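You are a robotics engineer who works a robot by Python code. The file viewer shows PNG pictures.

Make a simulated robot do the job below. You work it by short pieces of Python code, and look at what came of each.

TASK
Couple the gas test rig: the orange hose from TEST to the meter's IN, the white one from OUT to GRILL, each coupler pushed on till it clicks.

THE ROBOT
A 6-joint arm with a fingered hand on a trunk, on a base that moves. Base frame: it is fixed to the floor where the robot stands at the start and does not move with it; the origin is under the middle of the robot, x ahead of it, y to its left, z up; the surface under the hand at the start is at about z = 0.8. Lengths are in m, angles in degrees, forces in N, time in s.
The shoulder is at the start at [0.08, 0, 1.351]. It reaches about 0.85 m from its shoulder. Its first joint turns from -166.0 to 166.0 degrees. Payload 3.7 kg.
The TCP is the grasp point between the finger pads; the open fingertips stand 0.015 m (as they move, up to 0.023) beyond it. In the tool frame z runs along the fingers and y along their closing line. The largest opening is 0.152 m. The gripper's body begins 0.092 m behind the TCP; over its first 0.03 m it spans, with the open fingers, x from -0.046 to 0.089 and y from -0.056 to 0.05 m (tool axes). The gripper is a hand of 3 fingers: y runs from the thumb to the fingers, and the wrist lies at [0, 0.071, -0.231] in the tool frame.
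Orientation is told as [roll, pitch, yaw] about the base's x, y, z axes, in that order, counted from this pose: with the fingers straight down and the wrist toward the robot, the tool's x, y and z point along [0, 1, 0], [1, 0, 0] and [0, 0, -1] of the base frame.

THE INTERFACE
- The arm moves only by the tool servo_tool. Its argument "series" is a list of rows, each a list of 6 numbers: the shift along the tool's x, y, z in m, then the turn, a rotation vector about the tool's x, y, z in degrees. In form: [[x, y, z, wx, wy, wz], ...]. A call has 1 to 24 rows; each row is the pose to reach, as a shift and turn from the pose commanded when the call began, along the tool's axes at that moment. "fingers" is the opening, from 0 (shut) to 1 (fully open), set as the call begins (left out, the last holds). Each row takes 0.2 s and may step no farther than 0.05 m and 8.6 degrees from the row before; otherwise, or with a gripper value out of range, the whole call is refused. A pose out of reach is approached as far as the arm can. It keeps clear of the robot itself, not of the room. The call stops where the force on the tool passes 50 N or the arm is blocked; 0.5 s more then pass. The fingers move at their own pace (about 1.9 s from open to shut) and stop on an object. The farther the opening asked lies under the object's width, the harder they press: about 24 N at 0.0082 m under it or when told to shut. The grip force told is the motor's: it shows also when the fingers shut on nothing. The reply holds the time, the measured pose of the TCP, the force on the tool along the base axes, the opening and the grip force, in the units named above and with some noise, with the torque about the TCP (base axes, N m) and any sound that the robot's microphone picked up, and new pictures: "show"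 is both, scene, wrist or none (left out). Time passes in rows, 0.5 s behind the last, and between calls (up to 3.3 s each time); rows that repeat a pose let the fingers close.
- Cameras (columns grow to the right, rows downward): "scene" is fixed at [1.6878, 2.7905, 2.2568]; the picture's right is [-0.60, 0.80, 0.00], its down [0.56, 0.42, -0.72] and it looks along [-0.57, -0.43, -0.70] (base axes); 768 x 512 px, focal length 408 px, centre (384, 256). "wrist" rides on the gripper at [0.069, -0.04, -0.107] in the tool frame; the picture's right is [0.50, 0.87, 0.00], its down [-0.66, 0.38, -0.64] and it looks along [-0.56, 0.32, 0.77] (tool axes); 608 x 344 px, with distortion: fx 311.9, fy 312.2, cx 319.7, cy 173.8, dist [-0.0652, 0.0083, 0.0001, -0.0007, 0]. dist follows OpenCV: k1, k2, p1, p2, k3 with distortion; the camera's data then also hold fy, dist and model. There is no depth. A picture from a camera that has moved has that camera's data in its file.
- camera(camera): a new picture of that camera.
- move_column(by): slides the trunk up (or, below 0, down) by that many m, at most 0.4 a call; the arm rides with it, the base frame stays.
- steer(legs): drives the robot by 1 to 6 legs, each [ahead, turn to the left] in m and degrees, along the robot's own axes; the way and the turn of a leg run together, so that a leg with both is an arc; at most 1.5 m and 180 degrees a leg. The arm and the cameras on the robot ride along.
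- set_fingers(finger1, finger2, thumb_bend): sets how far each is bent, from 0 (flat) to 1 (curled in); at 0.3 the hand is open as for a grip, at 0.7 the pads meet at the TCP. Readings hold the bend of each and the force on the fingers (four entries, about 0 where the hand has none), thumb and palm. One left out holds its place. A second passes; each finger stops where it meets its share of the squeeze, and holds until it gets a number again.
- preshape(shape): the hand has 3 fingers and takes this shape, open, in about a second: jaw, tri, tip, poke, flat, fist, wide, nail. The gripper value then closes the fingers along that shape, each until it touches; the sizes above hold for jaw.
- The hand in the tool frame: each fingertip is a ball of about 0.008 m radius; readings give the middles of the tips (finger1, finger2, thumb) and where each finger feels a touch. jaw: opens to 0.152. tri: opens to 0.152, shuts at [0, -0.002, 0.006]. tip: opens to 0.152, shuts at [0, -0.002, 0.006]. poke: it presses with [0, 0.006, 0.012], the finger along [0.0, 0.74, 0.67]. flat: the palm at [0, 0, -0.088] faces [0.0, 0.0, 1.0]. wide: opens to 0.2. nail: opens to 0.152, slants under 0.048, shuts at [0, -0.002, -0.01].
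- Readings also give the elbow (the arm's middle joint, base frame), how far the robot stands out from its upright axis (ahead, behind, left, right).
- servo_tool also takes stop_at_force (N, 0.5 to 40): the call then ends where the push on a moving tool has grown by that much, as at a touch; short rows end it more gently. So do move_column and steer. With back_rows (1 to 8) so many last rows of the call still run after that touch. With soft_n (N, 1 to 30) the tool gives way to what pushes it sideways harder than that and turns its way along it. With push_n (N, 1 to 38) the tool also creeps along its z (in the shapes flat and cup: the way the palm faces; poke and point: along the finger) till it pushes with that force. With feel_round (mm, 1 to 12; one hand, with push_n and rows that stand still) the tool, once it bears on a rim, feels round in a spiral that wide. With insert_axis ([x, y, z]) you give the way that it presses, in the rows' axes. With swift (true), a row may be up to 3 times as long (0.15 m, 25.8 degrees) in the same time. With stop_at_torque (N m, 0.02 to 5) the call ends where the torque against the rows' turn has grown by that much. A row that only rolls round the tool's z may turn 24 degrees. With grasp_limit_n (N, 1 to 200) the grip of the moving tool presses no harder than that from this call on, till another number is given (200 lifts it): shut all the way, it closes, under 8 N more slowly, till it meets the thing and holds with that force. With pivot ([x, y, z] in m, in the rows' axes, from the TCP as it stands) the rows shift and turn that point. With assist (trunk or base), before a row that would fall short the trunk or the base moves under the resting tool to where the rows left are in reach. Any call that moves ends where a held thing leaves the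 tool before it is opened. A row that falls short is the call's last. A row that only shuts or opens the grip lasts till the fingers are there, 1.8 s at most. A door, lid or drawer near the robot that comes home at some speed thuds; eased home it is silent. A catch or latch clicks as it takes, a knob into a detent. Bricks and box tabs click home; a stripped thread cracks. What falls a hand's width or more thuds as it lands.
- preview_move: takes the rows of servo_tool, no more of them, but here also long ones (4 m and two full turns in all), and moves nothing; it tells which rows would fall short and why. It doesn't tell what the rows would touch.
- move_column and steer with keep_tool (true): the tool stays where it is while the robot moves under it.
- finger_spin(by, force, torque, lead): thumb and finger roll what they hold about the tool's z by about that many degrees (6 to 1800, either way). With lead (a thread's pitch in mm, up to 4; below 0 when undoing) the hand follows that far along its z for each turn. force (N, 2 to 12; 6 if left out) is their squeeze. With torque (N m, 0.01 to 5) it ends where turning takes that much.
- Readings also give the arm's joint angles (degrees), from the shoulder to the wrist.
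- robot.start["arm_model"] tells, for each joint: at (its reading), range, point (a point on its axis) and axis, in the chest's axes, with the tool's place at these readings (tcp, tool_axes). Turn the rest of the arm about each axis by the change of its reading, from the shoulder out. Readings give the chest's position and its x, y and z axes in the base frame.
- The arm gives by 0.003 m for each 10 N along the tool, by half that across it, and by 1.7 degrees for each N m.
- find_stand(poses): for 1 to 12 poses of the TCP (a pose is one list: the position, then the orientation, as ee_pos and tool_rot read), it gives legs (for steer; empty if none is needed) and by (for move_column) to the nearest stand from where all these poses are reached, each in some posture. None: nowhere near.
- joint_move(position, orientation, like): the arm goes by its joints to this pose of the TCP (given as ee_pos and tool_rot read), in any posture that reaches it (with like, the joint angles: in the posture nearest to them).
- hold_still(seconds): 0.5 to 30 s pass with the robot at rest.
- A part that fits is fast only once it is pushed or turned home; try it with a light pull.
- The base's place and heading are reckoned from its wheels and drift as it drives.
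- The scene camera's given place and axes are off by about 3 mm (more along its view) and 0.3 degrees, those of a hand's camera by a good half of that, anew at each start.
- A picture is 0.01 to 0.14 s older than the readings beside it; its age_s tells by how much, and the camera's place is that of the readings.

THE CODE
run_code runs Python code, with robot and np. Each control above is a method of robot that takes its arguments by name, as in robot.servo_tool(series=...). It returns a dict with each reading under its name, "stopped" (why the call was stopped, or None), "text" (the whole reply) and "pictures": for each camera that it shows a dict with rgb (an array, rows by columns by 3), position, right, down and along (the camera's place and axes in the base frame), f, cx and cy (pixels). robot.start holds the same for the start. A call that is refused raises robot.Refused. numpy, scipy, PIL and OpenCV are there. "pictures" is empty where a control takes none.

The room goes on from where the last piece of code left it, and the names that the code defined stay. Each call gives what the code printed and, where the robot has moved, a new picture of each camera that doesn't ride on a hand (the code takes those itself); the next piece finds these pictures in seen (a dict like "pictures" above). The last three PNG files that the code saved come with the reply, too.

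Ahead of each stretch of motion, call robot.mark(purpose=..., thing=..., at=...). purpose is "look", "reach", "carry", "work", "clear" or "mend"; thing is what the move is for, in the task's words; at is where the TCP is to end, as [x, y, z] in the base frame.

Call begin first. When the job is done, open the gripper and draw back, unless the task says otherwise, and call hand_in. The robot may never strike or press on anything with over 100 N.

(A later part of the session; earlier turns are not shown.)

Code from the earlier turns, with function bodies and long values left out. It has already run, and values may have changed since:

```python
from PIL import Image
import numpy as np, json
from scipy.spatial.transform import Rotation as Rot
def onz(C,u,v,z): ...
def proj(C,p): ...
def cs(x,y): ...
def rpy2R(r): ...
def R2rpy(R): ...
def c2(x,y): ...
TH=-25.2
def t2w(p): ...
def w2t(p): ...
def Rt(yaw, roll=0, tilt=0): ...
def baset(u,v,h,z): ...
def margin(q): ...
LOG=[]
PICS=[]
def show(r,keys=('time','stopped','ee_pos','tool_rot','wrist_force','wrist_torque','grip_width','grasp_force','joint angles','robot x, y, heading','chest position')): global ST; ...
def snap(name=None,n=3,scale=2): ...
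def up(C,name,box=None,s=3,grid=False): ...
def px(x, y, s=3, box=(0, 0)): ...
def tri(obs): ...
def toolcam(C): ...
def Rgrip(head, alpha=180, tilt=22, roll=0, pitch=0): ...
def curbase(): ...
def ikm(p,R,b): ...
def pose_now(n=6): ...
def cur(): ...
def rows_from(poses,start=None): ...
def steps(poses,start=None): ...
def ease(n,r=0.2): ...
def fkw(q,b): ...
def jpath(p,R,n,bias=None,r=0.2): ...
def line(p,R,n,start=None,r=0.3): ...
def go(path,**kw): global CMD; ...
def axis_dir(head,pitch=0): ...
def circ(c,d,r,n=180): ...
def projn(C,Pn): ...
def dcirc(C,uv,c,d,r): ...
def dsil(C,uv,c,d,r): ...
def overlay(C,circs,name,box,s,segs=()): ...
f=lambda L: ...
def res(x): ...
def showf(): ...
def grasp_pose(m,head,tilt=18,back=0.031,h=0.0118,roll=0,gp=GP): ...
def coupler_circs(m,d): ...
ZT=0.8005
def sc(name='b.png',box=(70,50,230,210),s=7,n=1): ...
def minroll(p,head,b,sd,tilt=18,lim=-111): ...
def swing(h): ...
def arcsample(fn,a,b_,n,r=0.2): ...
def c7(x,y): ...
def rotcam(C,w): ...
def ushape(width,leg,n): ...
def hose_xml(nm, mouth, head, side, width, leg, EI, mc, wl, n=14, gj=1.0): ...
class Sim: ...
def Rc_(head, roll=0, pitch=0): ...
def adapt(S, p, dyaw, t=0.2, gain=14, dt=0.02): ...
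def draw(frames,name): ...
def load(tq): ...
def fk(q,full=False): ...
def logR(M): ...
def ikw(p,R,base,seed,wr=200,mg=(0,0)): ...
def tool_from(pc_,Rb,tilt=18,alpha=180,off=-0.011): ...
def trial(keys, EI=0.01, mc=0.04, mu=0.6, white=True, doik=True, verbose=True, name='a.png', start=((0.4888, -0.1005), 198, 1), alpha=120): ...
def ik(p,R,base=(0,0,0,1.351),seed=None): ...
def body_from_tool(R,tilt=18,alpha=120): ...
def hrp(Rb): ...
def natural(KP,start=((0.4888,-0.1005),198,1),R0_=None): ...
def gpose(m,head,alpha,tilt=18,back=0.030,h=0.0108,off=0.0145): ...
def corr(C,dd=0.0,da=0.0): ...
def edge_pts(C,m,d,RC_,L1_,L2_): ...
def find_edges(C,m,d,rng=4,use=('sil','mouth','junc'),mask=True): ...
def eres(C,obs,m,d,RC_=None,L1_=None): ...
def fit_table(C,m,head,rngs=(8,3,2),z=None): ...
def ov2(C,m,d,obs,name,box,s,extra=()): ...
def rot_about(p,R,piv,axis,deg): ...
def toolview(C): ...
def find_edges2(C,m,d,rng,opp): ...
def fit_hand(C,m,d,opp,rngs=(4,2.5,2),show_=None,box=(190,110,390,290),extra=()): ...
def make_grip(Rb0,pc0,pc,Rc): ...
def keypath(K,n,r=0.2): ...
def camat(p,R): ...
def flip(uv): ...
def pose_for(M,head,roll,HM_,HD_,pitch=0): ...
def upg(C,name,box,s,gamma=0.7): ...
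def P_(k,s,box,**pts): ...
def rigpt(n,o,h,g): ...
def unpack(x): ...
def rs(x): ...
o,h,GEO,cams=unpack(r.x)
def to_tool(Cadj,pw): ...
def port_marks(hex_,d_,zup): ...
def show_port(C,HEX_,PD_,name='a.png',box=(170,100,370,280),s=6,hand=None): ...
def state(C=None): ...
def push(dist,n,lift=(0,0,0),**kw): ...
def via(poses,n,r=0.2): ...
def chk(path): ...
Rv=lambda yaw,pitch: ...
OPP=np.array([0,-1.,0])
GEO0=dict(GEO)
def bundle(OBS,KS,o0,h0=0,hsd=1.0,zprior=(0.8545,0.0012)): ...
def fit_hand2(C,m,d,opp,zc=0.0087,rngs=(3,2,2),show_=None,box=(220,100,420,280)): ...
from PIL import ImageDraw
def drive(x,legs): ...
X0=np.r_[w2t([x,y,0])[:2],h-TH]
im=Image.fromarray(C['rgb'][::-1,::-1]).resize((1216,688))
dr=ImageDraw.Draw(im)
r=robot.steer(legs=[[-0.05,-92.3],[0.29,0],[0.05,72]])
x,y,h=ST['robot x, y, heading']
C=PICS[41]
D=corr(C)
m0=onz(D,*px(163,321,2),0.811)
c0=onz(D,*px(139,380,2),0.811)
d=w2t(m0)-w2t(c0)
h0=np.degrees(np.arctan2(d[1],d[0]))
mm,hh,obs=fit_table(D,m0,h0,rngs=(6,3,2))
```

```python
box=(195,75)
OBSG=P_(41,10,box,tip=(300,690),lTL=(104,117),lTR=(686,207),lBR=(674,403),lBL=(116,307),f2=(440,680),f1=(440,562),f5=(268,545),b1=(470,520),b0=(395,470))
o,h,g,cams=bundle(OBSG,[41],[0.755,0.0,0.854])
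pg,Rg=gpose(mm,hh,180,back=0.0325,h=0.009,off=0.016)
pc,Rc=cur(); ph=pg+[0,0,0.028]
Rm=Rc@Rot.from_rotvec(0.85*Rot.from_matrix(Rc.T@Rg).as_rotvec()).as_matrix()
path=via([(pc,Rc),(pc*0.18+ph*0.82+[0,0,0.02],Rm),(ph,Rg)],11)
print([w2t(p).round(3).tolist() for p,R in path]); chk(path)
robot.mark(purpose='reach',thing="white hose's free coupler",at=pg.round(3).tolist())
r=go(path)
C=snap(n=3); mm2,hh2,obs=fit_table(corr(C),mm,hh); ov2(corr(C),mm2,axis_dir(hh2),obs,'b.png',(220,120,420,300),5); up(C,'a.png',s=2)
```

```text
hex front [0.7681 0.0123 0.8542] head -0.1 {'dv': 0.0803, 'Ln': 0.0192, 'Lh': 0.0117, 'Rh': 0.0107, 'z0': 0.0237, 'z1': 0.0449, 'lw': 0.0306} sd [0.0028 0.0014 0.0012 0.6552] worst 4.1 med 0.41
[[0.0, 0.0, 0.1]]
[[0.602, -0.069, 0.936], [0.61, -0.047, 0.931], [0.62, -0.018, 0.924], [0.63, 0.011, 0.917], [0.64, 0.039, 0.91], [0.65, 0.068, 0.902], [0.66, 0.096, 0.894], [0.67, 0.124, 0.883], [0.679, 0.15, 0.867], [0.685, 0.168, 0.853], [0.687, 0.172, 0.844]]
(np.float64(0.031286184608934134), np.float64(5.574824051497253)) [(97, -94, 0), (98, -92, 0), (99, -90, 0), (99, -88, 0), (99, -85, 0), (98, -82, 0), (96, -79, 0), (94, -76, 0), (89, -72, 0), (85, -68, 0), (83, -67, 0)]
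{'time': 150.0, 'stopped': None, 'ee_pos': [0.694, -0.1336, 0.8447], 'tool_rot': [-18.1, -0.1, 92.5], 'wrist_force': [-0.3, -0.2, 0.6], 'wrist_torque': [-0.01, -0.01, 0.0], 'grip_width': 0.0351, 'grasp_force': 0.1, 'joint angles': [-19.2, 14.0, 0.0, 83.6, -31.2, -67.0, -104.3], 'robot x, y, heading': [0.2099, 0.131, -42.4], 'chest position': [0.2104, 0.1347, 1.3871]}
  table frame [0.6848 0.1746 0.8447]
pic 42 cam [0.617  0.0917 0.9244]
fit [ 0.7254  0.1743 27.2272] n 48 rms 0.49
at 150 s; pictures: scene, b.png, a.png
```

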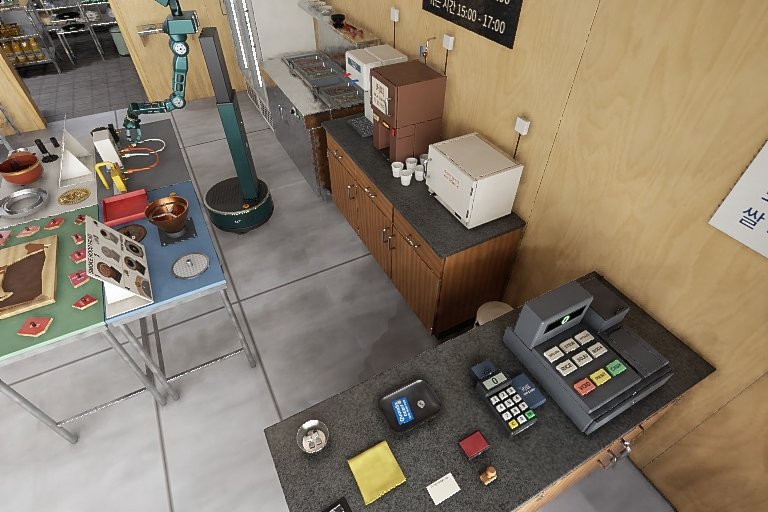

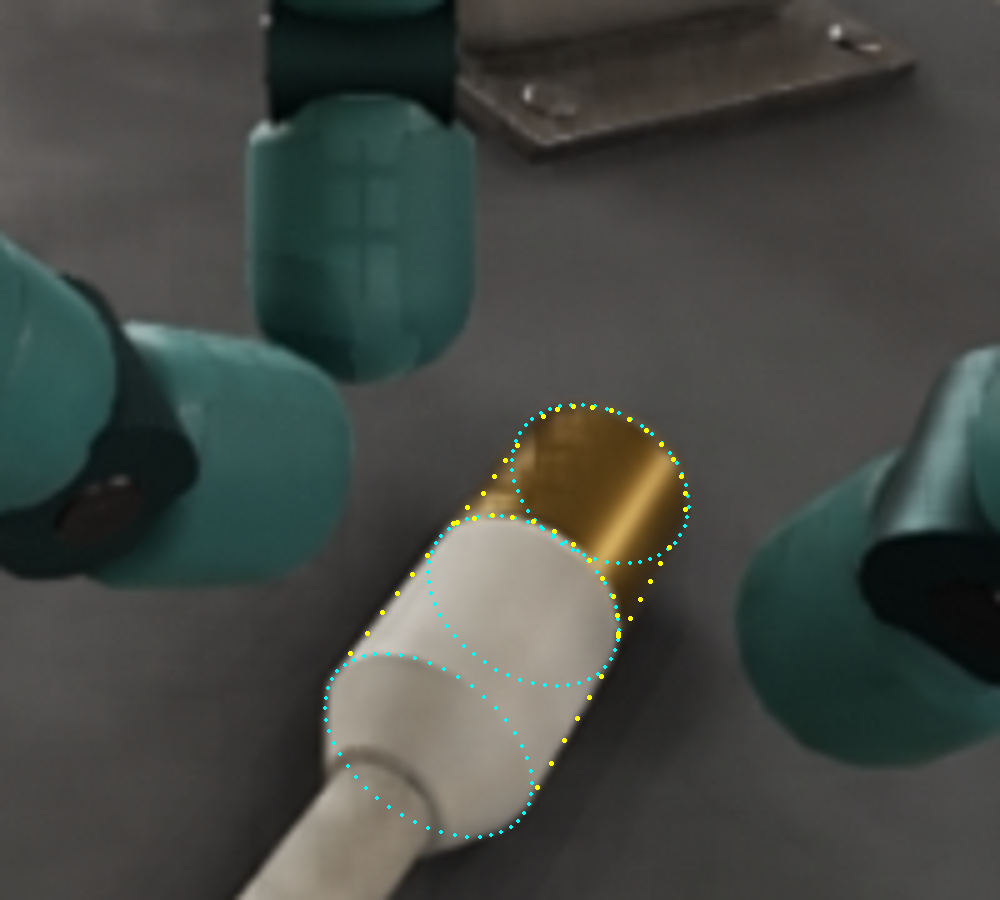

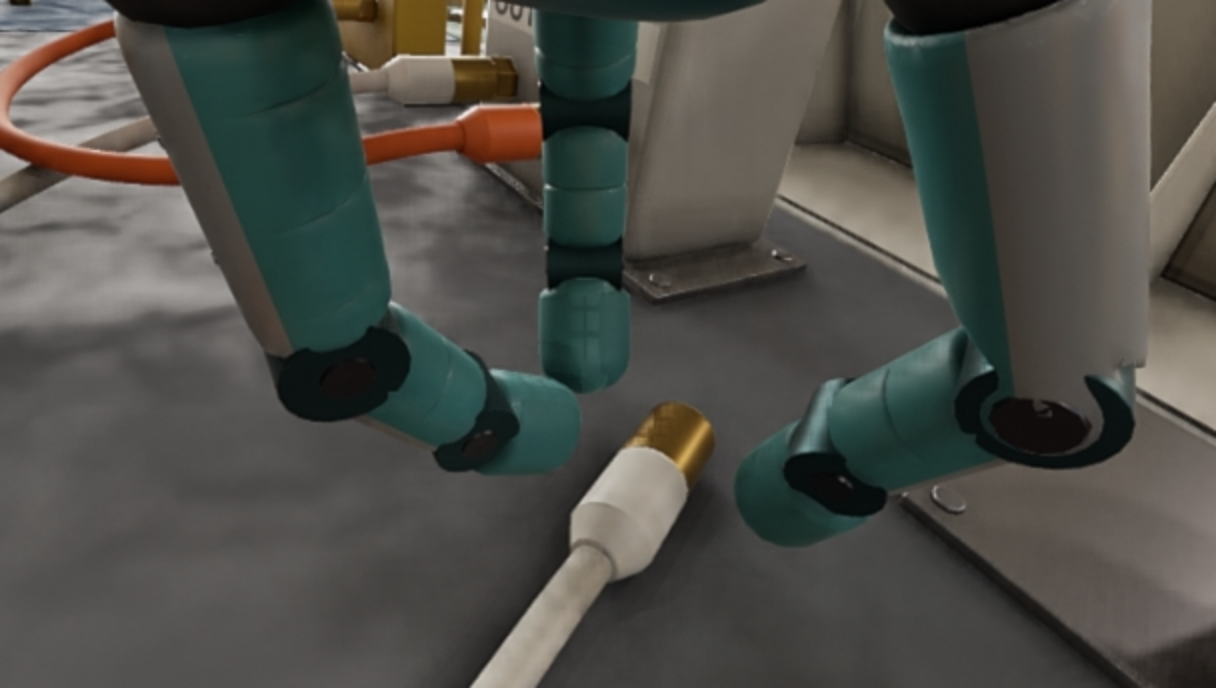

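```python
pg,Rg=gpose(mm2,hh2,180,back=0.0325,h=0.009,off=0.016)
print(w2t(pg))
r=go(line(pg,Rg,7),stop_at_force=2.5)
C=snap(n=1); mm3,hh3,obs=fit_table(corr(C),mm2,hh2,rngs=(4,2,2))
pc,Rc=cur(); print('in tool',Rc.T@(mm3-pc),Rc.T@axis_dir(hh3))
if r['stopped'] is None or abs(pc[2]-pg[2])<0.002:
    r=robot.servo_tool(series=[[0]*6]*7,fingers=0); show(r); print(r['finger forces'],r['fingertips'],r['touch'])
    C=snap(n=3); pc,Rc=cur()
    HM,HD=fit_hand2(C,Rc.T@(mm3-pc),Rc.T@axis_dir(hh3),OPP,rngs=(6,3,2),show_='b.png')
up(C,'a.png',s=2)
```

```text
[0.6873 0.1727 0.8162]
{'time': 152.2, 'stopped': "stopped in row 7: the force on the tool changed by as much as was asked; the commanded pose now lies on the row's line, as far along as the tool got", 'ee_pos': [0.6942, -0.1393, 0.8181], 'tool_rot': [-17.9, 0.1, 92.1], 'wrist_force': [-0.1, -0.6, 0.6], 'wrist_torque': [0.05, 0.0, 0.02], 'grip_width': 0.0351, 'grasp_force': 0.3, 'joint angles': [-18.9, 14.7, 0.0, 76.6, -33.0, -61.8, -100.8], 'robot x, y, heading': [0.2099, 0.1309, -42.4], 'chest position': [0.2103, 0.1348, 1.3871]}
  table frame [0.6874 0.1695 0.8181]
pic 43 cam [0.6193 0.0895 0.897 ]
fit [ 0.7234  0.1716 33.3157] n 7 rms 0.55
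in tool [-0.0291 -0.0146  0.017 ] [-0.9464  0.1048  0.3055]
{'time': 154.0, 'stopped': None, 'ee_pos': [0.6941, -0.1393, 0.818], 'tool_rot': [-17.9, 0.1, 92.1], 'wrist_force': [-0.4, 0.0, -1.0], 'wrist_torque': [0.03, 0.02, 0.02], 'grip_width': 0.02, 'grasp_force': 20.8, 'joint angles': [-18.9, 14.7, 0.0, 76.6, -33.0, -61.8, -100.8], 'robot x, y, heading': [0.2099, 0.1309, -42.4], 'chest position': [0.2104, 0.1348, 1.3871]}
  table frame [0.6874 0.1695 0.818 ]
[0.0, 0.0, 0.1, 0.0, 13.8, 0.0] [[0.0049, 0.0029, 0.0067], [-0.0049, 0.0027, 0.0075], [-0.0001, -0.0289, 0.0038]] [None, None, [0.0007, -0.0241, 0.005]]
pic 44 cam [0.6192 0.0895 0.8968]
in hand: mouth [-0.0308 -0.0142  0.0188] dir [-0.95   -0.0265  0.3112] centre [ 0.     -0.0133  0.0087] r 0.0103 med 0.23 turned [-7.6 -0.5]
at 154 s; pictures: scene, b.png, a.png
```

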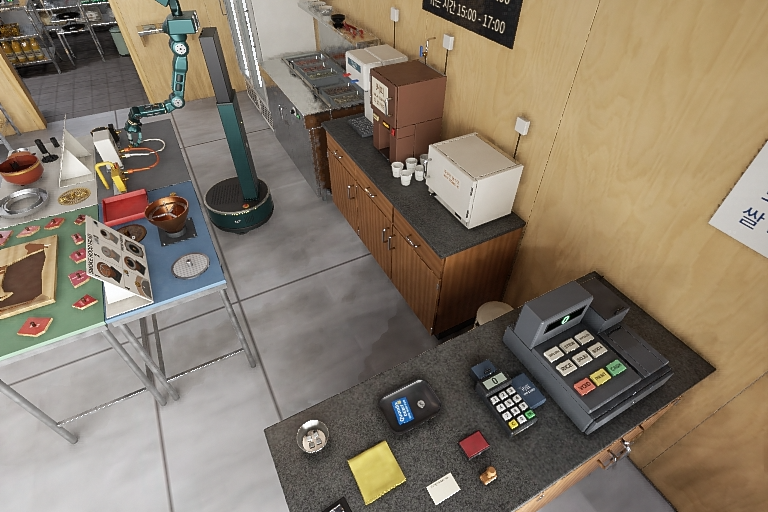

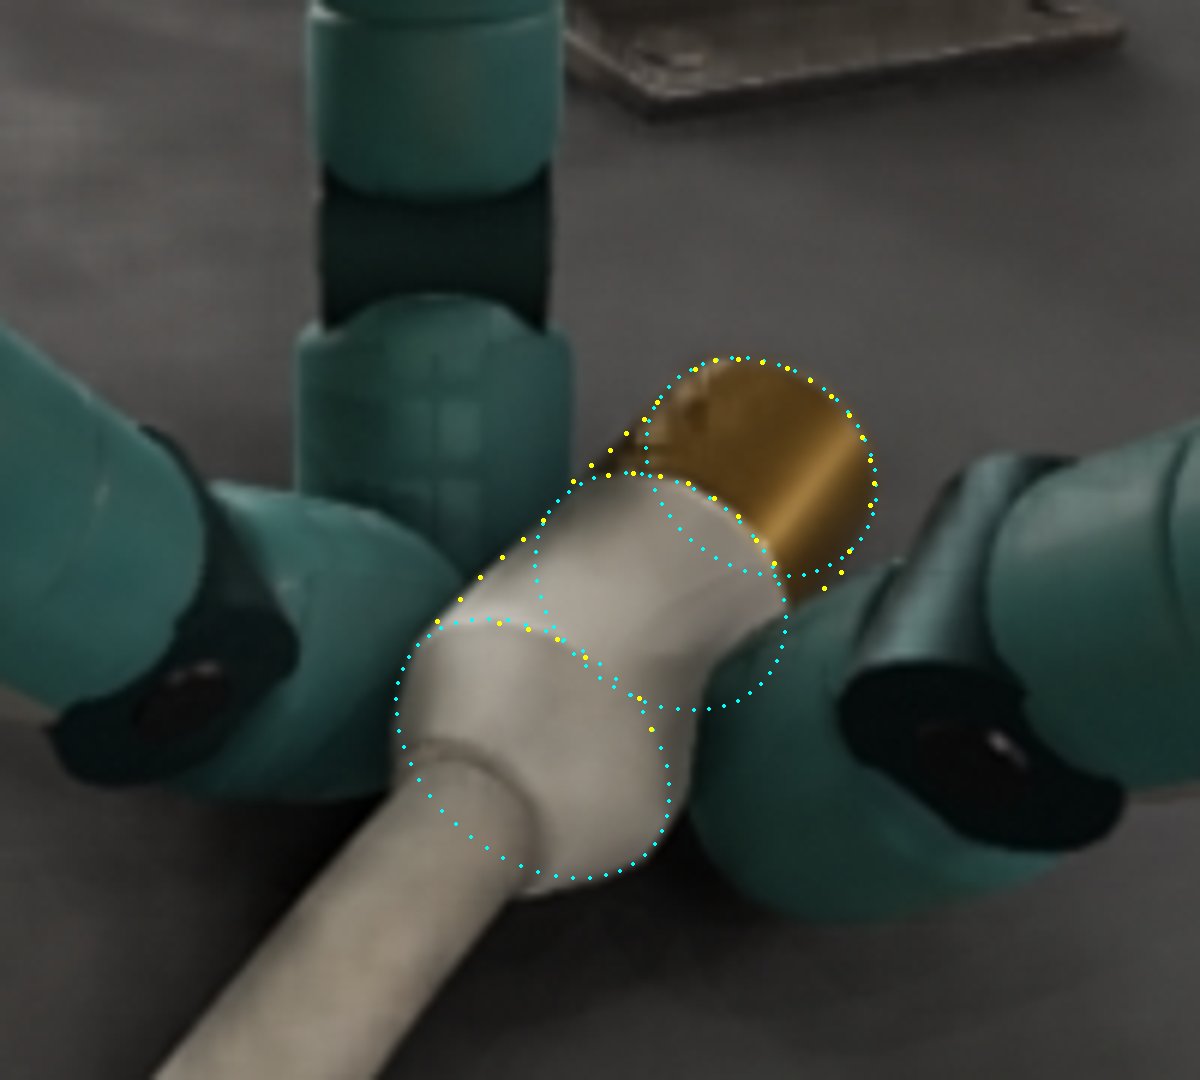

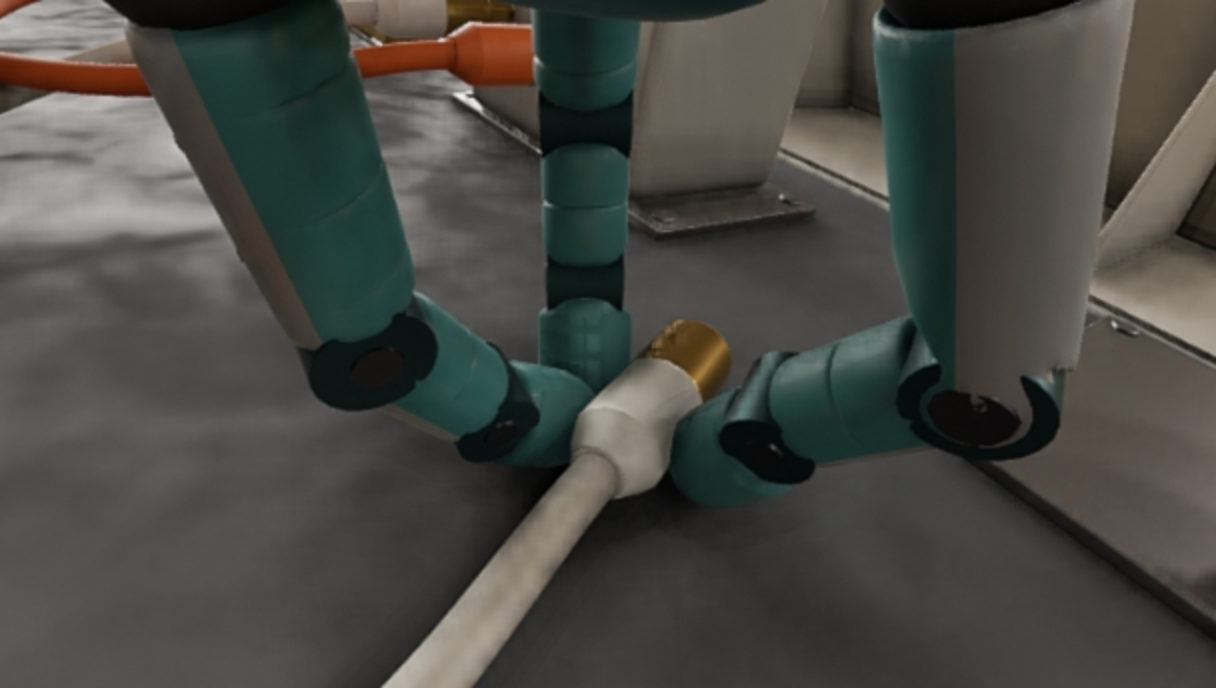

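```python
for r in LOG:
    if r['grasp_force']>5: print(r['time'],r['grip_width'],r['grasp_force'],r['finger forces'],r['fingertips'],r['touch'][2],r['ee_pos'][2])
rr=robot.camera(camera='wrist'); print(rr['text'])
```

```text
19.2 0.0181 15.4 [7.3, 7.1, 0.0, 0.0, 16.1, 0.0] [[0.0109, 0.0064, 0.0058], [-0.0095, 0.0064, 0.0058], [-0.0003, -0.0264, 0.0089]] [-0.0005, -0.0213, 0.0103] 0.8187
19.7 0.018 15.6 [7.2, 7.8, 0.0, 0.1, 16.5, 0.0] [[0.0109, 0.0064, 0.0058], [-0.0095, 0.0064, 0.0058], [-0.0003, -0.0264, 0.0089]] [0.0014, -0.0223, 0.0102] 0.8186
21.8 0.0181 15.2 [6.6, 8.6, 0.1, 0.0, 14.6, 0.1] [[0.0109, 0.0064, 0.0058], [-0.0094, 0.0049, 0.0065], [-0.0003, -0.0264, 0.0089]] [-0.0001, -0.0212, 0.0096] 0.9572
38.5 0.0177 12.0 [9.0, 5.2, 0.1, 0.1, 8.5, 0.0] [[0.0234, 0.0137, 0.0043], [-0.0071, 0.004, 0.0049], [-0.0002, -0.0082, 0.0045]] [0.0034, -0.0036, 0.0047] 0.8186
39.0 0.0176 12.0 [9.1, 5.5, 0.0, 0.1, 9.1, 0.0] [[0.0234, 0.0137, 0.0043], [-0.0071, 0.004, 0.0049], [0.0004, -0.0077, 0.0051]] [0.0026, -0.0043, 0.0049] 0.8187
42.7 0.0099 24.0 [20.4, 0.0, 0.0, 0.1, 0.0, 0.1] [[0.0251, 0.0144, 0.0049], [-0.0054, 0.0037, 0.0049], [0.0003, -0.0061, 0.0055]] None 0.8182
43.2 0.0099 23.8 [20.5, 0.0, 0.1, 0.0, 0.1, 0.1] [[0.0251, 0.0144, 0.0049], [-0.0054, 0.0037, 0.0049], [0.0003, -0.0061, 0.0055]] None 0.8184
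44.4 0.0099 24.0 [20.5, 0.0, 0.1, 0.0, 0.0, 0.0] [[0.0251, 0.0144, 0.0049], [-0.0054, 0.0037, 0.0049], [0.0003, -0.0061, 0.0055]] None 0.8394
46.4 0.0099 24.0 [20.6, 0.0, 0.0, 0.1, 0.0, 0.0] [[0.0251, 0.0144, 0.0049], [-0.0054, 0.0037, 0.0049], [0.0003, -0.0061, 0.0055]] None 0.9464
51.5 0.0099 24.3 [20.9, 0.1, 0.0, 0.0, 0.0, 0.0] [[0.0236, 0.0151, 0.0051], [-0.0054, 0.0037, 0.0049], [0.0003, -0.0061, 0.0055]] None 1.2511
76.2 0.01 24.0 [19.8, 0.0, 0.0, 0.0, 0.0, 0.0] [[0.0236, 0.0151, 0.0051], [-0.0054, 0.0037, 0.0049], [0.0003, -0.0061, 0.0055]] None 1.2521
80.8 0.01 24.3 [19.5, 0.0, 0.0, 0.0, 0.1, 0.0] [[0.0236, 0.0151, 0.0051], [-0.0054, 0.0037, 0.0049], [0.0003, -0.0061, 0.0055]] None 0.9295
83.1 0.01 23.8 [19.5, 0.0, 0.1, 0.0, 0.0, 0.1] [[0.0236, 0.0151, 0.0051], [-0.0054, 0.0037, 0.0049], [0.0003, -0.0061, 0.0055]] None 0.896
84.1 0.01 24.1 [19.5, 0.0, 0.0, 0.0, 0.0, 0.1] [[0.0236, 0.0151, 0.0051], [-0.0054, 0.0037, 0.0049], [0.0003, -0.0061, 0.0055]] None 0.8645
85.8 0.01 24.5 [19.5, 0.1, 0.1, 0.0, 0.0, 0.1] [[0.0236, 0.0151, 0.0051], [-0.0054, 0.0037, 0.0049], [0.0003, -0.0061, 0.0055]] None 0.883
86.7 0.01 23.8 [19.4, 0.1, 0.0, 0.0, 0.1, 0.0] [[0.0236, 0.0151, 0.0051], [-0.0054, 0.0037, 0.0049], [0.0003, -0.0061, 0.0055]] None 0.8636
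89.6 0.0103 24.6 [19.8, 0.1, 0.0, 0.0, 0.0, 0.0] [[0.0236, 0.0151, 0.0051], [-0.0054, 0.0037, 0.0049], [0.0003, -0.0061, 0.0055]] None 0.8596
91.9 0.0104 23.7 [20.1, 0.0, 0.0, 0.0, 0.0, 0.0] [[0.0236, 0.0151, 0.0051], [-0.005, 0.0039, 0.0045], [-0.0004, -0.0058, 0.0056]] None 0.8614
93.9 0.01 24.1 [21.2, 0.1, 0.0, 0.0, 0.1, 0.0] [[0.0236, 0.0151, 0.0051], [-0.005, 0.0039, 0.0045], [-0.0004, -0.0058, 0.0056]] None 0.8601
95.5 0.0101 23.5 [20.3, 0.0, 0.0, 0.1, 0.0, 0.1] [[0.0236, 0.0151, 0.0051], [-0.0049, 0.003, 0.0054], [0.0, -0.0057, 0.0044]] None 0.861
96.3 0.0101 23.9 [20.5, 0.0, 0.1, 0.0, 0.0, 0.1] [[0.0236, 0.0151, 0.0051], [-0.0051, 0.0021, 0.0042], [0.0, -0.0057, 0.0044]] None 0.8608
107.1 0.0206 17.2 [0.0, 0.1, 0.1, 0.1, 13.6, 0.0] [[0.0045, 0.0036, 0.0067], [-0.0051, 0.0029, 0.0077], [0.0005, -0.0288, 0.0047]] [0.0, -0.0228, 0.005] 0.8176
109.2 0.0201 24.2 [0.1, 0.1, 0.0, 0.0, 19.8, 0.0] [[0.0045, 0.0036, 0.0067], [-0.0051, 0.0029, 0.0077], [-0.0002, -0.028, 0.0049]] [0.0006, -0.0229, 0.0045] 0.8644
110.6 0.0201 23.7 [0.0, 0.0, 0.0, 0.0, 19.7, 0.1] [[0.0045, 0.0036, 0.0067], [-0.0051, 0.0029, 0.0077], [-0.0002, -0.028, 0.0049]] [-0.0002, -0.0231, 0.0048] 0.8617
112.9 0.0201 24.1 [0.0, 0.0, 0.0, 0.1, 19.8, 0.0] [[0.0045, 0.0036, 0.0067], [-0.0056, 0.0034, 0.0057], [-0.0002, -0.028, 0.0049]] [0.0001, -0.0227, 0.0048] 0.862
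115.6 0.0202 23.5 [0.1, 0.0, 0.1, 0.0, 21.6, 0.0] [[0.0059, 0.0033, 0.006], [-0.0056, 0.0034, 0.0057], [-0.0002, -0.028, 0.0049]] [0.0004, -0.0229, 0.0057] 0.8609
116.9 0.0201 24.3 [0.0, 0.0, 0.1, 0.0, 20.5, 0.1] [[0.0048, 0.0031, 0.0055], [-0.0052, 0.0034, 0.0061], [-0.0002, -0.028, 0.0049]] [-0.0001, -0.0232, 0.0051] 0.8617
117.3 0.0201 24.1 [0.0, 0.1, 0.1, 0.0, 20.8, 0.1] [[0.0048, 0.0031, 0.0055], [-0.0052, 0.0034, 0.0061], [-0.0002, -0.028, 0.0049]] [0.0005, -0.0226, 0.0048] 0.8616
124.8 0.0192 16.9 [0.0, 0.1, 0.1, 0.2, 16.3, 0.1] [[0.0055, 0.0027, 0.0065], [-0.0051, 0.0024, 0.0068], [0.0, -0.0288, 0.005]] [-0.0004, -0.0238, 0.0056] 0.8167
127.7 0.0185 24.4 [0.0, 0.1, 0.0, 0.1, 20.5, 0.0] [[0.0045, 0.0031, 0.0073], [-0.0051, 0.0024, 0.0068], [-0.0002, -0.0282, 0.0045]] [0.0004, -0.0229, 0.0063] 0.863
130.6 0.0185 23.9 [0.1, 0.0, 0.0, 0.1, 20.6, 0.0] [[0.0045, 0.0031, 0.0073], [-0.0051, 0.0024, 0.0068], [-0.0002, -0.0282, 0.0045]] [0.0004, -0.0237, 0.0071] 0.8628
133.2 0.0183 23.8 [0.0, 0.0, 0.1, 0.0, 22.4, 0.0] [[0.0045, 0.0031, 0.0073], [-0.0051, 0.0024, 0.0068], [-0.0002, -0.0282, 0.0045]] [-0.0001, -0.023, 0.006] 0.8611
134.7 0.0183 24.0 [0.1, 0.0, 0.0, 0.0, 21.3, 0.1] [[0.0045, 0.0031, 0.0073], [-0.0051, 0.0024, 0.0068], [-0.0002, -0.0282, 0.0045]] [0.0003, -0.0229, 0.0061] 0.8626
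135.2 0.0183 24.2 [0.1, 0.1, 0.0, 0.0, 21.4, 0.1] [[0.0045, 0.0031, 0.0073], [-0.0051, 0.0024, 0.0068], [-0.0002, -0.0282, 0.0045]] [0.0003, -0.0234, 0.006] 0.8626
154.0 0.02 20.8 [0.0, 0.0, 0.1, 0.0, 13.8, 0.0] [[0.0049, 0.0029, 0.0067], [-0.0049, 0.0027, 0.0075], [-0.0001, -0.0289, 0.0038]] [0.0007, -0.0241, 0.005] 0.818
taken
at 154 s; pictures: none, as the robot has not moved
```

```python
print('panel foot',w2t(onz(corr(PICS[41]),*px(680,958,10,(195,75)),ZT+0.003)))
PD=axis_dir(0)
pc,Rc=cur(); M0=pc+Rc@HM; print(w2t(M0),w2t(Rc@HD))
pe,Re=pose_for(t2w([0.718,0.011,0.8545]),0,0,HM,HD,pitch=3)
path=via([(pc,Rc),pose_for(M0+t2w([-0.003,-0.006,0.022]),24,0,HM,HD,pitch=1),pose_for(t2w([0.714,0.10,0.858]),11,0,HM,HD,pitch=3),(pe,Re)],14)
chk(path); print([w2t(p+R@HM).round(3).tolist() for p,R in path])
robot.mark(purpose='carry',thing="white hose's coupler to GRILL",at=pe.round(3).tolist())
r=go(path); print(r['finger forces'])
C=snap(n=3); HMu,HDu=fit_hand2(C,HM,HD,OPP,rngs=(6,3,2)); upg(C,'a.png',(0,0,608,344),2,0.8); upg(C,'c.png',(290,60,430,220),7,0.6); sc()
```

```text
panel foot [ 0.7845 -0.0206  0.8035]
[0.7251 0.173  0.8096] [ 0.9004  0.435  -0.0041]
(np.float64(0.014738598368414287), np.float64(2.948007496495807)) [(78, -62, 0), (81, -64, 0), (84, -66, 0), (87, -68, 0), (88, -70, 0), (89, -71, 0), (89, -72, 0), (88, -72, 0), (87, -73, 0), (86, -72, 0), (85, -72, 0), (83, -72, 0), (82, -71, 0), (81, -71, 0)]
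[[0.725, 0.173, 0.813], [0.724, 0.171, 0.822], [0.721, 0.164, 0.835], [0.719, 0.15, 0.844], [0.717, 0.136, 0.85], [0.716, 0.12, 0.855], [0.714, 0.104, 0.858], [0.714, 0.087, 0.858], [0.714, 0.071, 0.858], [0.714, 0.055, 0.857], [0.715, 0.039, 0.857], [0.717, 0.024, 0.856], [0.718, 0.015, 0.855], [0.718, 0.011, 0.854]]
{'time': 157.3, 'stopped': None, 'ee_pos': [0.6303, -0.2692, 0.8618], 'tool_rot': [-21.0, 0.6, 66.5], 'wrist_force': [0.2, 0.7, -0.4], 'wrist_torque': [0.0, -0.04, -0.09], 'grip_width': 0.0189, 'grasp_force': 24.1, 'joint angles': [-3.7, 17.5, 0.0, 80.9, -36.1, -71.0, -93.7], 'robot x, y, heading': [0.2099, 0.131, -42.4], 'chest position': [0.2105, 0.1347, 1.3871]}
  table frame [0.6849 0.0248 0.8618]
[0.0, 0.0, 0.0, 0.0, 17.7, 0.0]
pic 45 cam [ 0.5824 -0.0178  0.9359]
in hand: mouth [-0.0309 -0.015   0.0174] dir [-0.9616 -0.0507  0.2696] centre [ 0.     -0.0133  0.0087] r 0.0104 med 0.13 turned [-1.4  2.5]
at 157 s; pictures: scene, a.png, c.png, b.png
```

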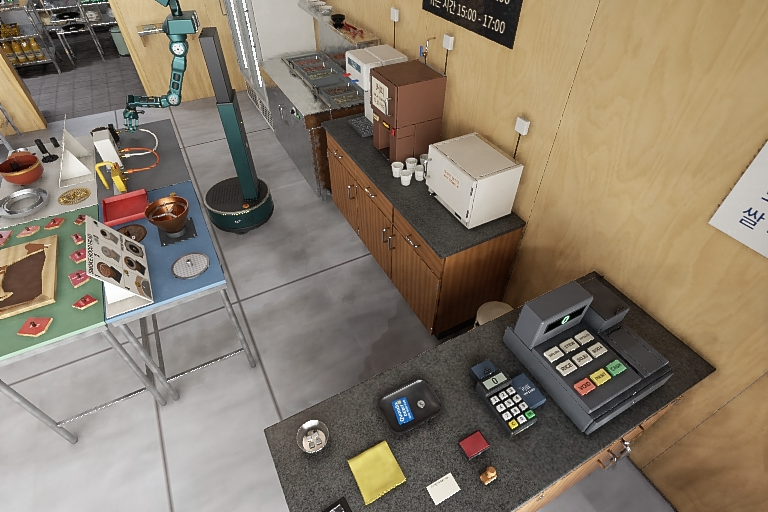

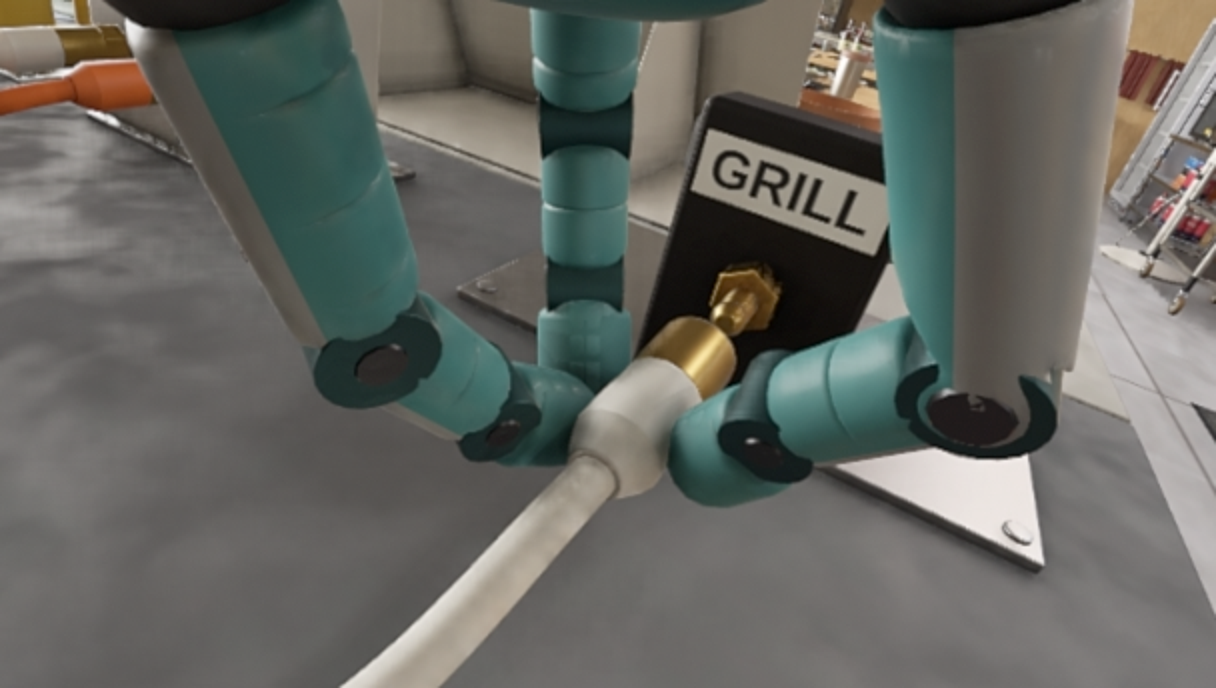

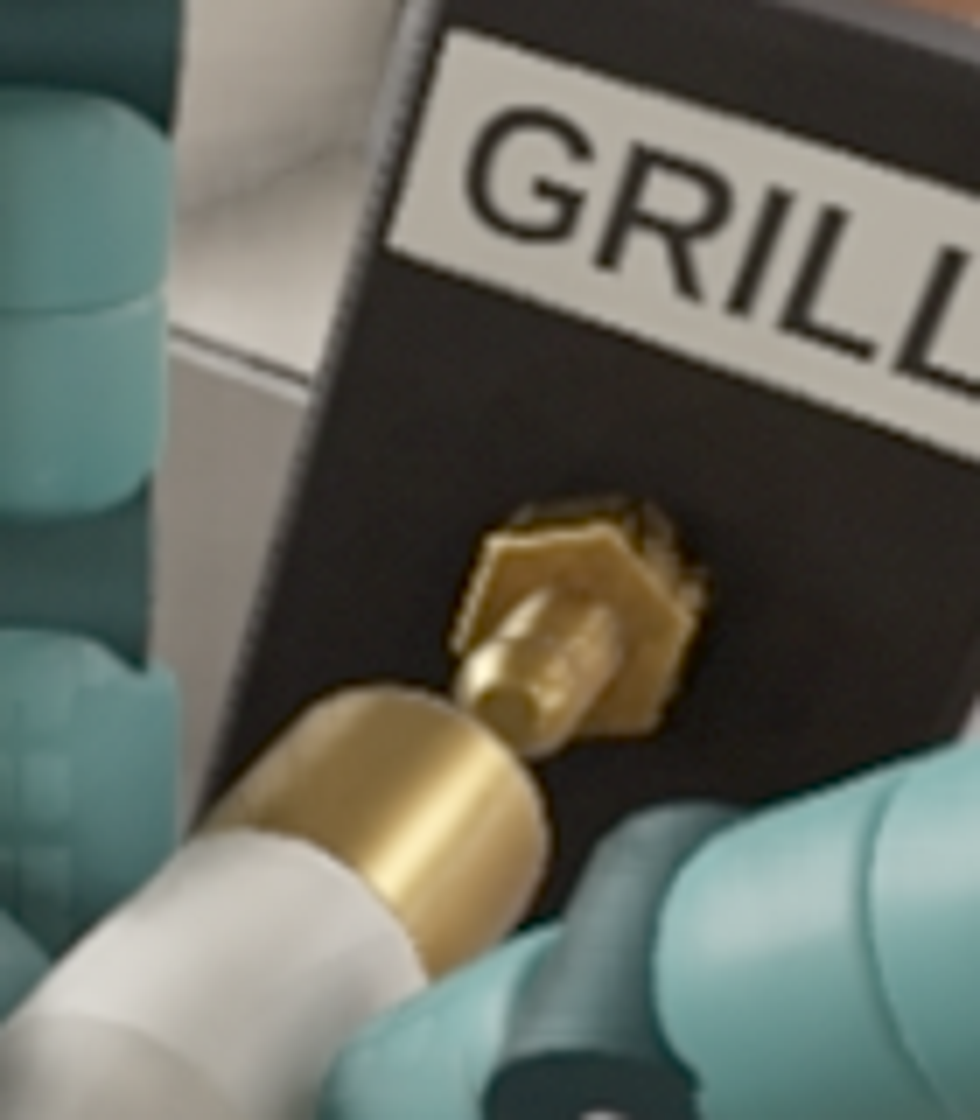

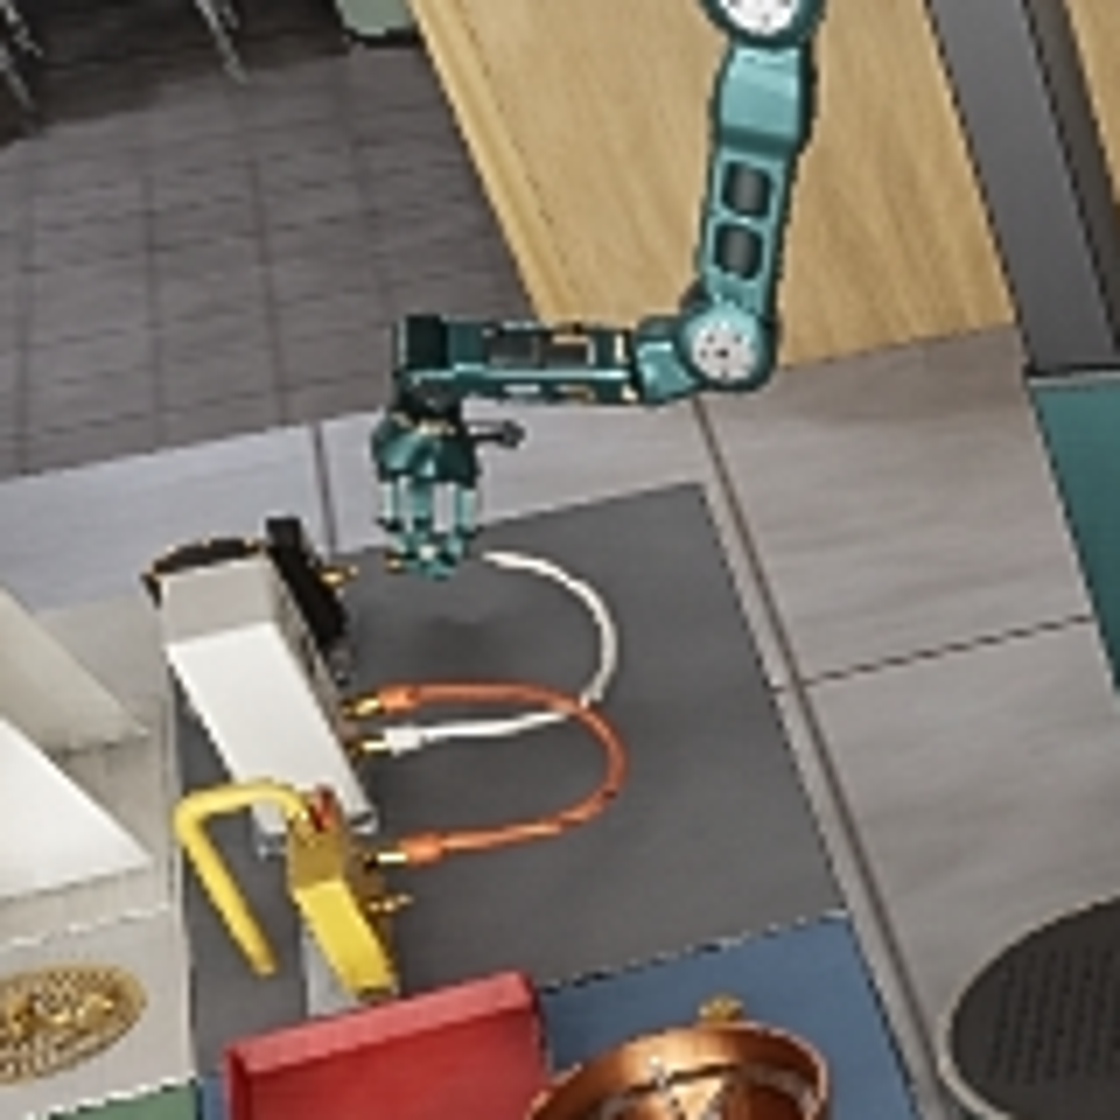

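```python
O45=P_(45,7,(290,60),tip=(503,706),f5=(485,535),f0=(608,521),f1=(694,622),f2=(656,736),f4=(451,646),lTL=(451,27),lBL=(384,244))+P_(45,2,(0,0),lBR=(873,256))
O41=[x for x in OBSG if x[1] not in ('b0','b1','f1','f2')]
o,h,g,cams=bundle(O41+O45,[41,45],[0.768,0.012,0.854],zprior=(0.8545,0.003))
pc,Rc=cur()
HEX=pc+Rc@to_tool(cams[45],t2w(o)); PD=axis_dir(0); TIP=HEX-GEO['Ln']*PD
print('HEX',w2t(HEX),'TIP',w2t(TIP),'mouth',w2t(pc+Rc@HMu),'dir',w2t(Rc@HDu))
show_port(PICS[45],HEX,PD,box=(260,100,430,260),hand=(HMu,HDu))
```

```text
hex front [0.7669 0.0112 0.8539] head -0.16 {'dv': 0.0803, 'Ln': 0.019, 'Lh': 0.0116, 'Rh': 0.0114, 'z0': 0.0246, 'z1': 0.0452, 'lw': 0.0301} sd [0.003  0.001  0.0016 0.4562] worst 1.9 med 0.44
[[0.0, -0.2, -0.2], [-0.0, 0.2, 0.3]]
HEX [0.7675 0.0116 0.8543] TIP [0.748  0.0116 0.8543] mouth [0.7205 0.0108 0.8568] dir [ 0.9954 -0.0202  0.0934]
at 157 s; pictures: a.png
```

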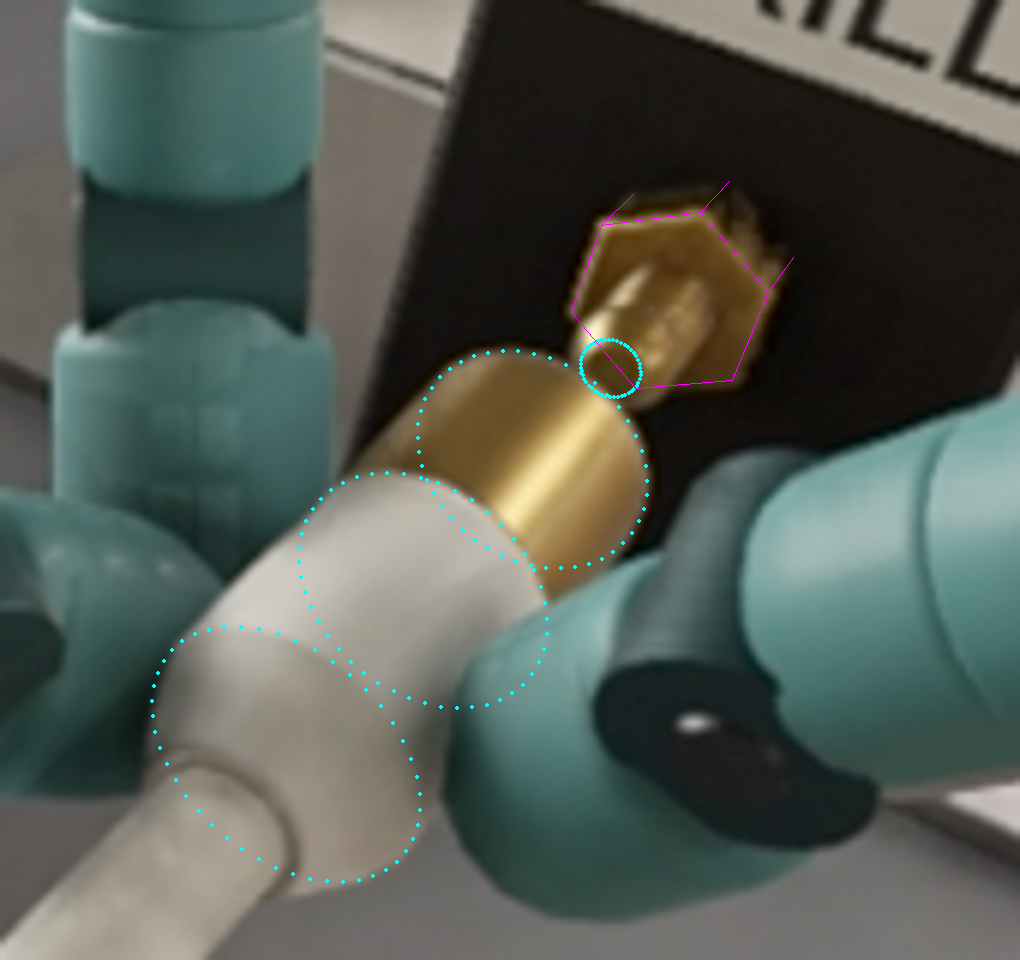

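```python
pc,Rc=cur()
pa,Ra=pose_for(TIP-0.008*PD,0,0,HMu,HDu,pitch=0.3); pb,Rb=pose_for(TIP+0.010*PD,0,0,HMu,HDu,pitch=0.3)
path=line(pa,Ra,5,r=0.01)+[(pa+(pb-pa)*(i+1)/6,Ra) for i in range(6)]
chk(path)
robot.mark(purpose='work',thing="white hose's coupler onto GRILL",at=(pb+0.01*PD).round(3).tolist())
r=go(path,stop_at_force=5); pc,Rc=cur()
print('F table',w2t(r['wrist_force']),'mouth-tip',w2t(pc+Rc@HMu-TIP))
C=snap(n=2); a_,b_=fit_hand2(C,HMu,HDu,OPP,rngs=(3,2,2)); show_port(C,HEX,PD,box=(260,100,430,260),hand=(a_,b_))
```

```text
(np.float64(0.00396777281761247), np.float64(1.0419777875814074)) [(79, -71, 0), (77, -72, 0), (75, -72, 0), (73, -72, 0), (71, -73, 0), (70, -72, 0), (69, -72, 0), (68, -72, 0), (67, -72, 0), (66, -71, 0), (65, -71, 0)]
{'time': 160.0, 'stopped': None, 'ee_pos': [0.6614, -0.284, 0.8597], 'tool_rot': [-15.8, 0.9, 67.5], 'wrist_force': [-2.8, 1.1, -0.4], 'wrist_torque': [-0.03, -0.02, -0.12], 'grip_width': 0.0189, 'grasp_force': 23.8, 'joint angles': [-5.4, 27.7, 0.0, 65.5, -38.0, -71.1, -93.2], 'robot x, y, heading': [0.2099, 0.131, -42.4], 'chest position': [0.2098, 0.1352, 1.3862]}
  table frame [0.7194 0.0246 0.8597]
F table [-3.0019 -0.1969 -0.4   ] mouth-tip [ 0.0065 -0.0004 -0.0027]
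pic 46 cam [ 0.6247 -0.0174  0.9447]
in hand: mouth [-0.0309 -0.015   0.0162] dir [-0.9704 -0.0491  0.2366] centre [ 0.     -0.0134  0.0087] r 0.0104 med 0.15 turned [0.1 2. ]
at 160 s; pictures: scene, a.png
```

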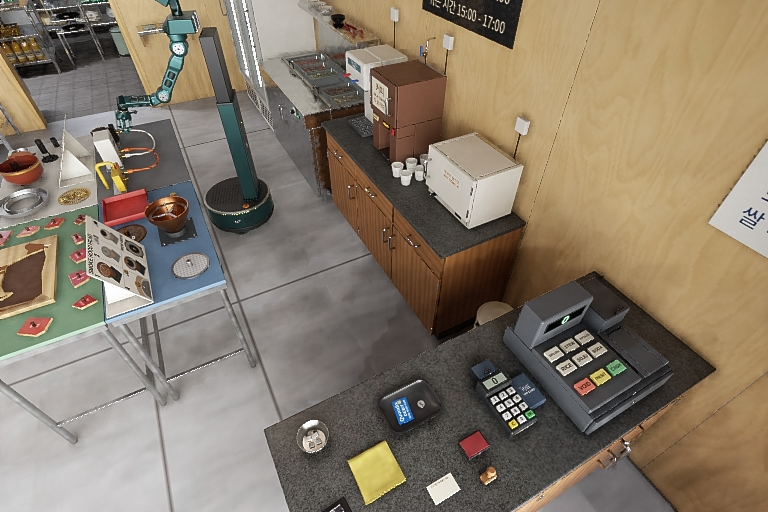

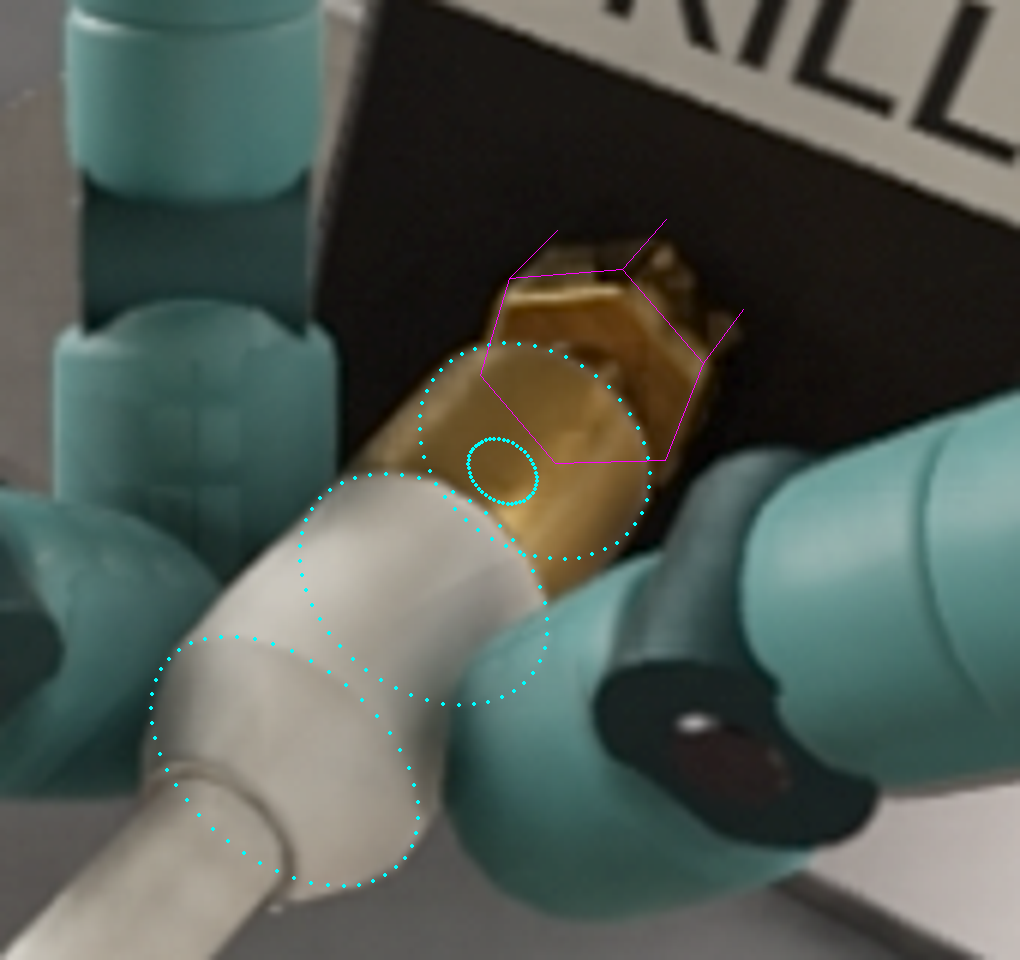

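```python
r=push(0.0215,11,stop_at_force=16); print(r.get('heard'),w2t(r['wrist_force'])); pc,Rc=cur(); print('mouth-tip',w2t(pc+Rc@a_-TIP))
C=snap(n=1); upg(C,'a.png',(260,100,430,260),6,0.7)
```

```text
{'time': 162.5, 'stopped': None, 'ee_pos': [0.6743, -0.288, 0.8616], 'tool_rot': [-15.2, 1.0, 67.2], 'wrist_force': [-14.3, 8.6, 3.6], 'wrist_torque': [0.01, 0.04, -0.29], 'grip_width': 0.0189, 'grasp_force': 23.5, 'joint angles': [-5.9, 31.8, 0.0, 58.2, -39.0, -69.7, -91.0], 'robot x, y, heading': [0.2099, 0.131, -42.4], 'chest position': [0.2078, 0.1359, 1.386]}
  table frame [0.7327 0.0265 0.8616]
heard snap
snap [-16.6007   1.6929   3.6   ]
mouth-tip [0.0195 0.0012 0.    ]
pic 47 cam [ 0.6399 -0.0174  0.9464]
at 163 s; pictures: scene, a.png
```

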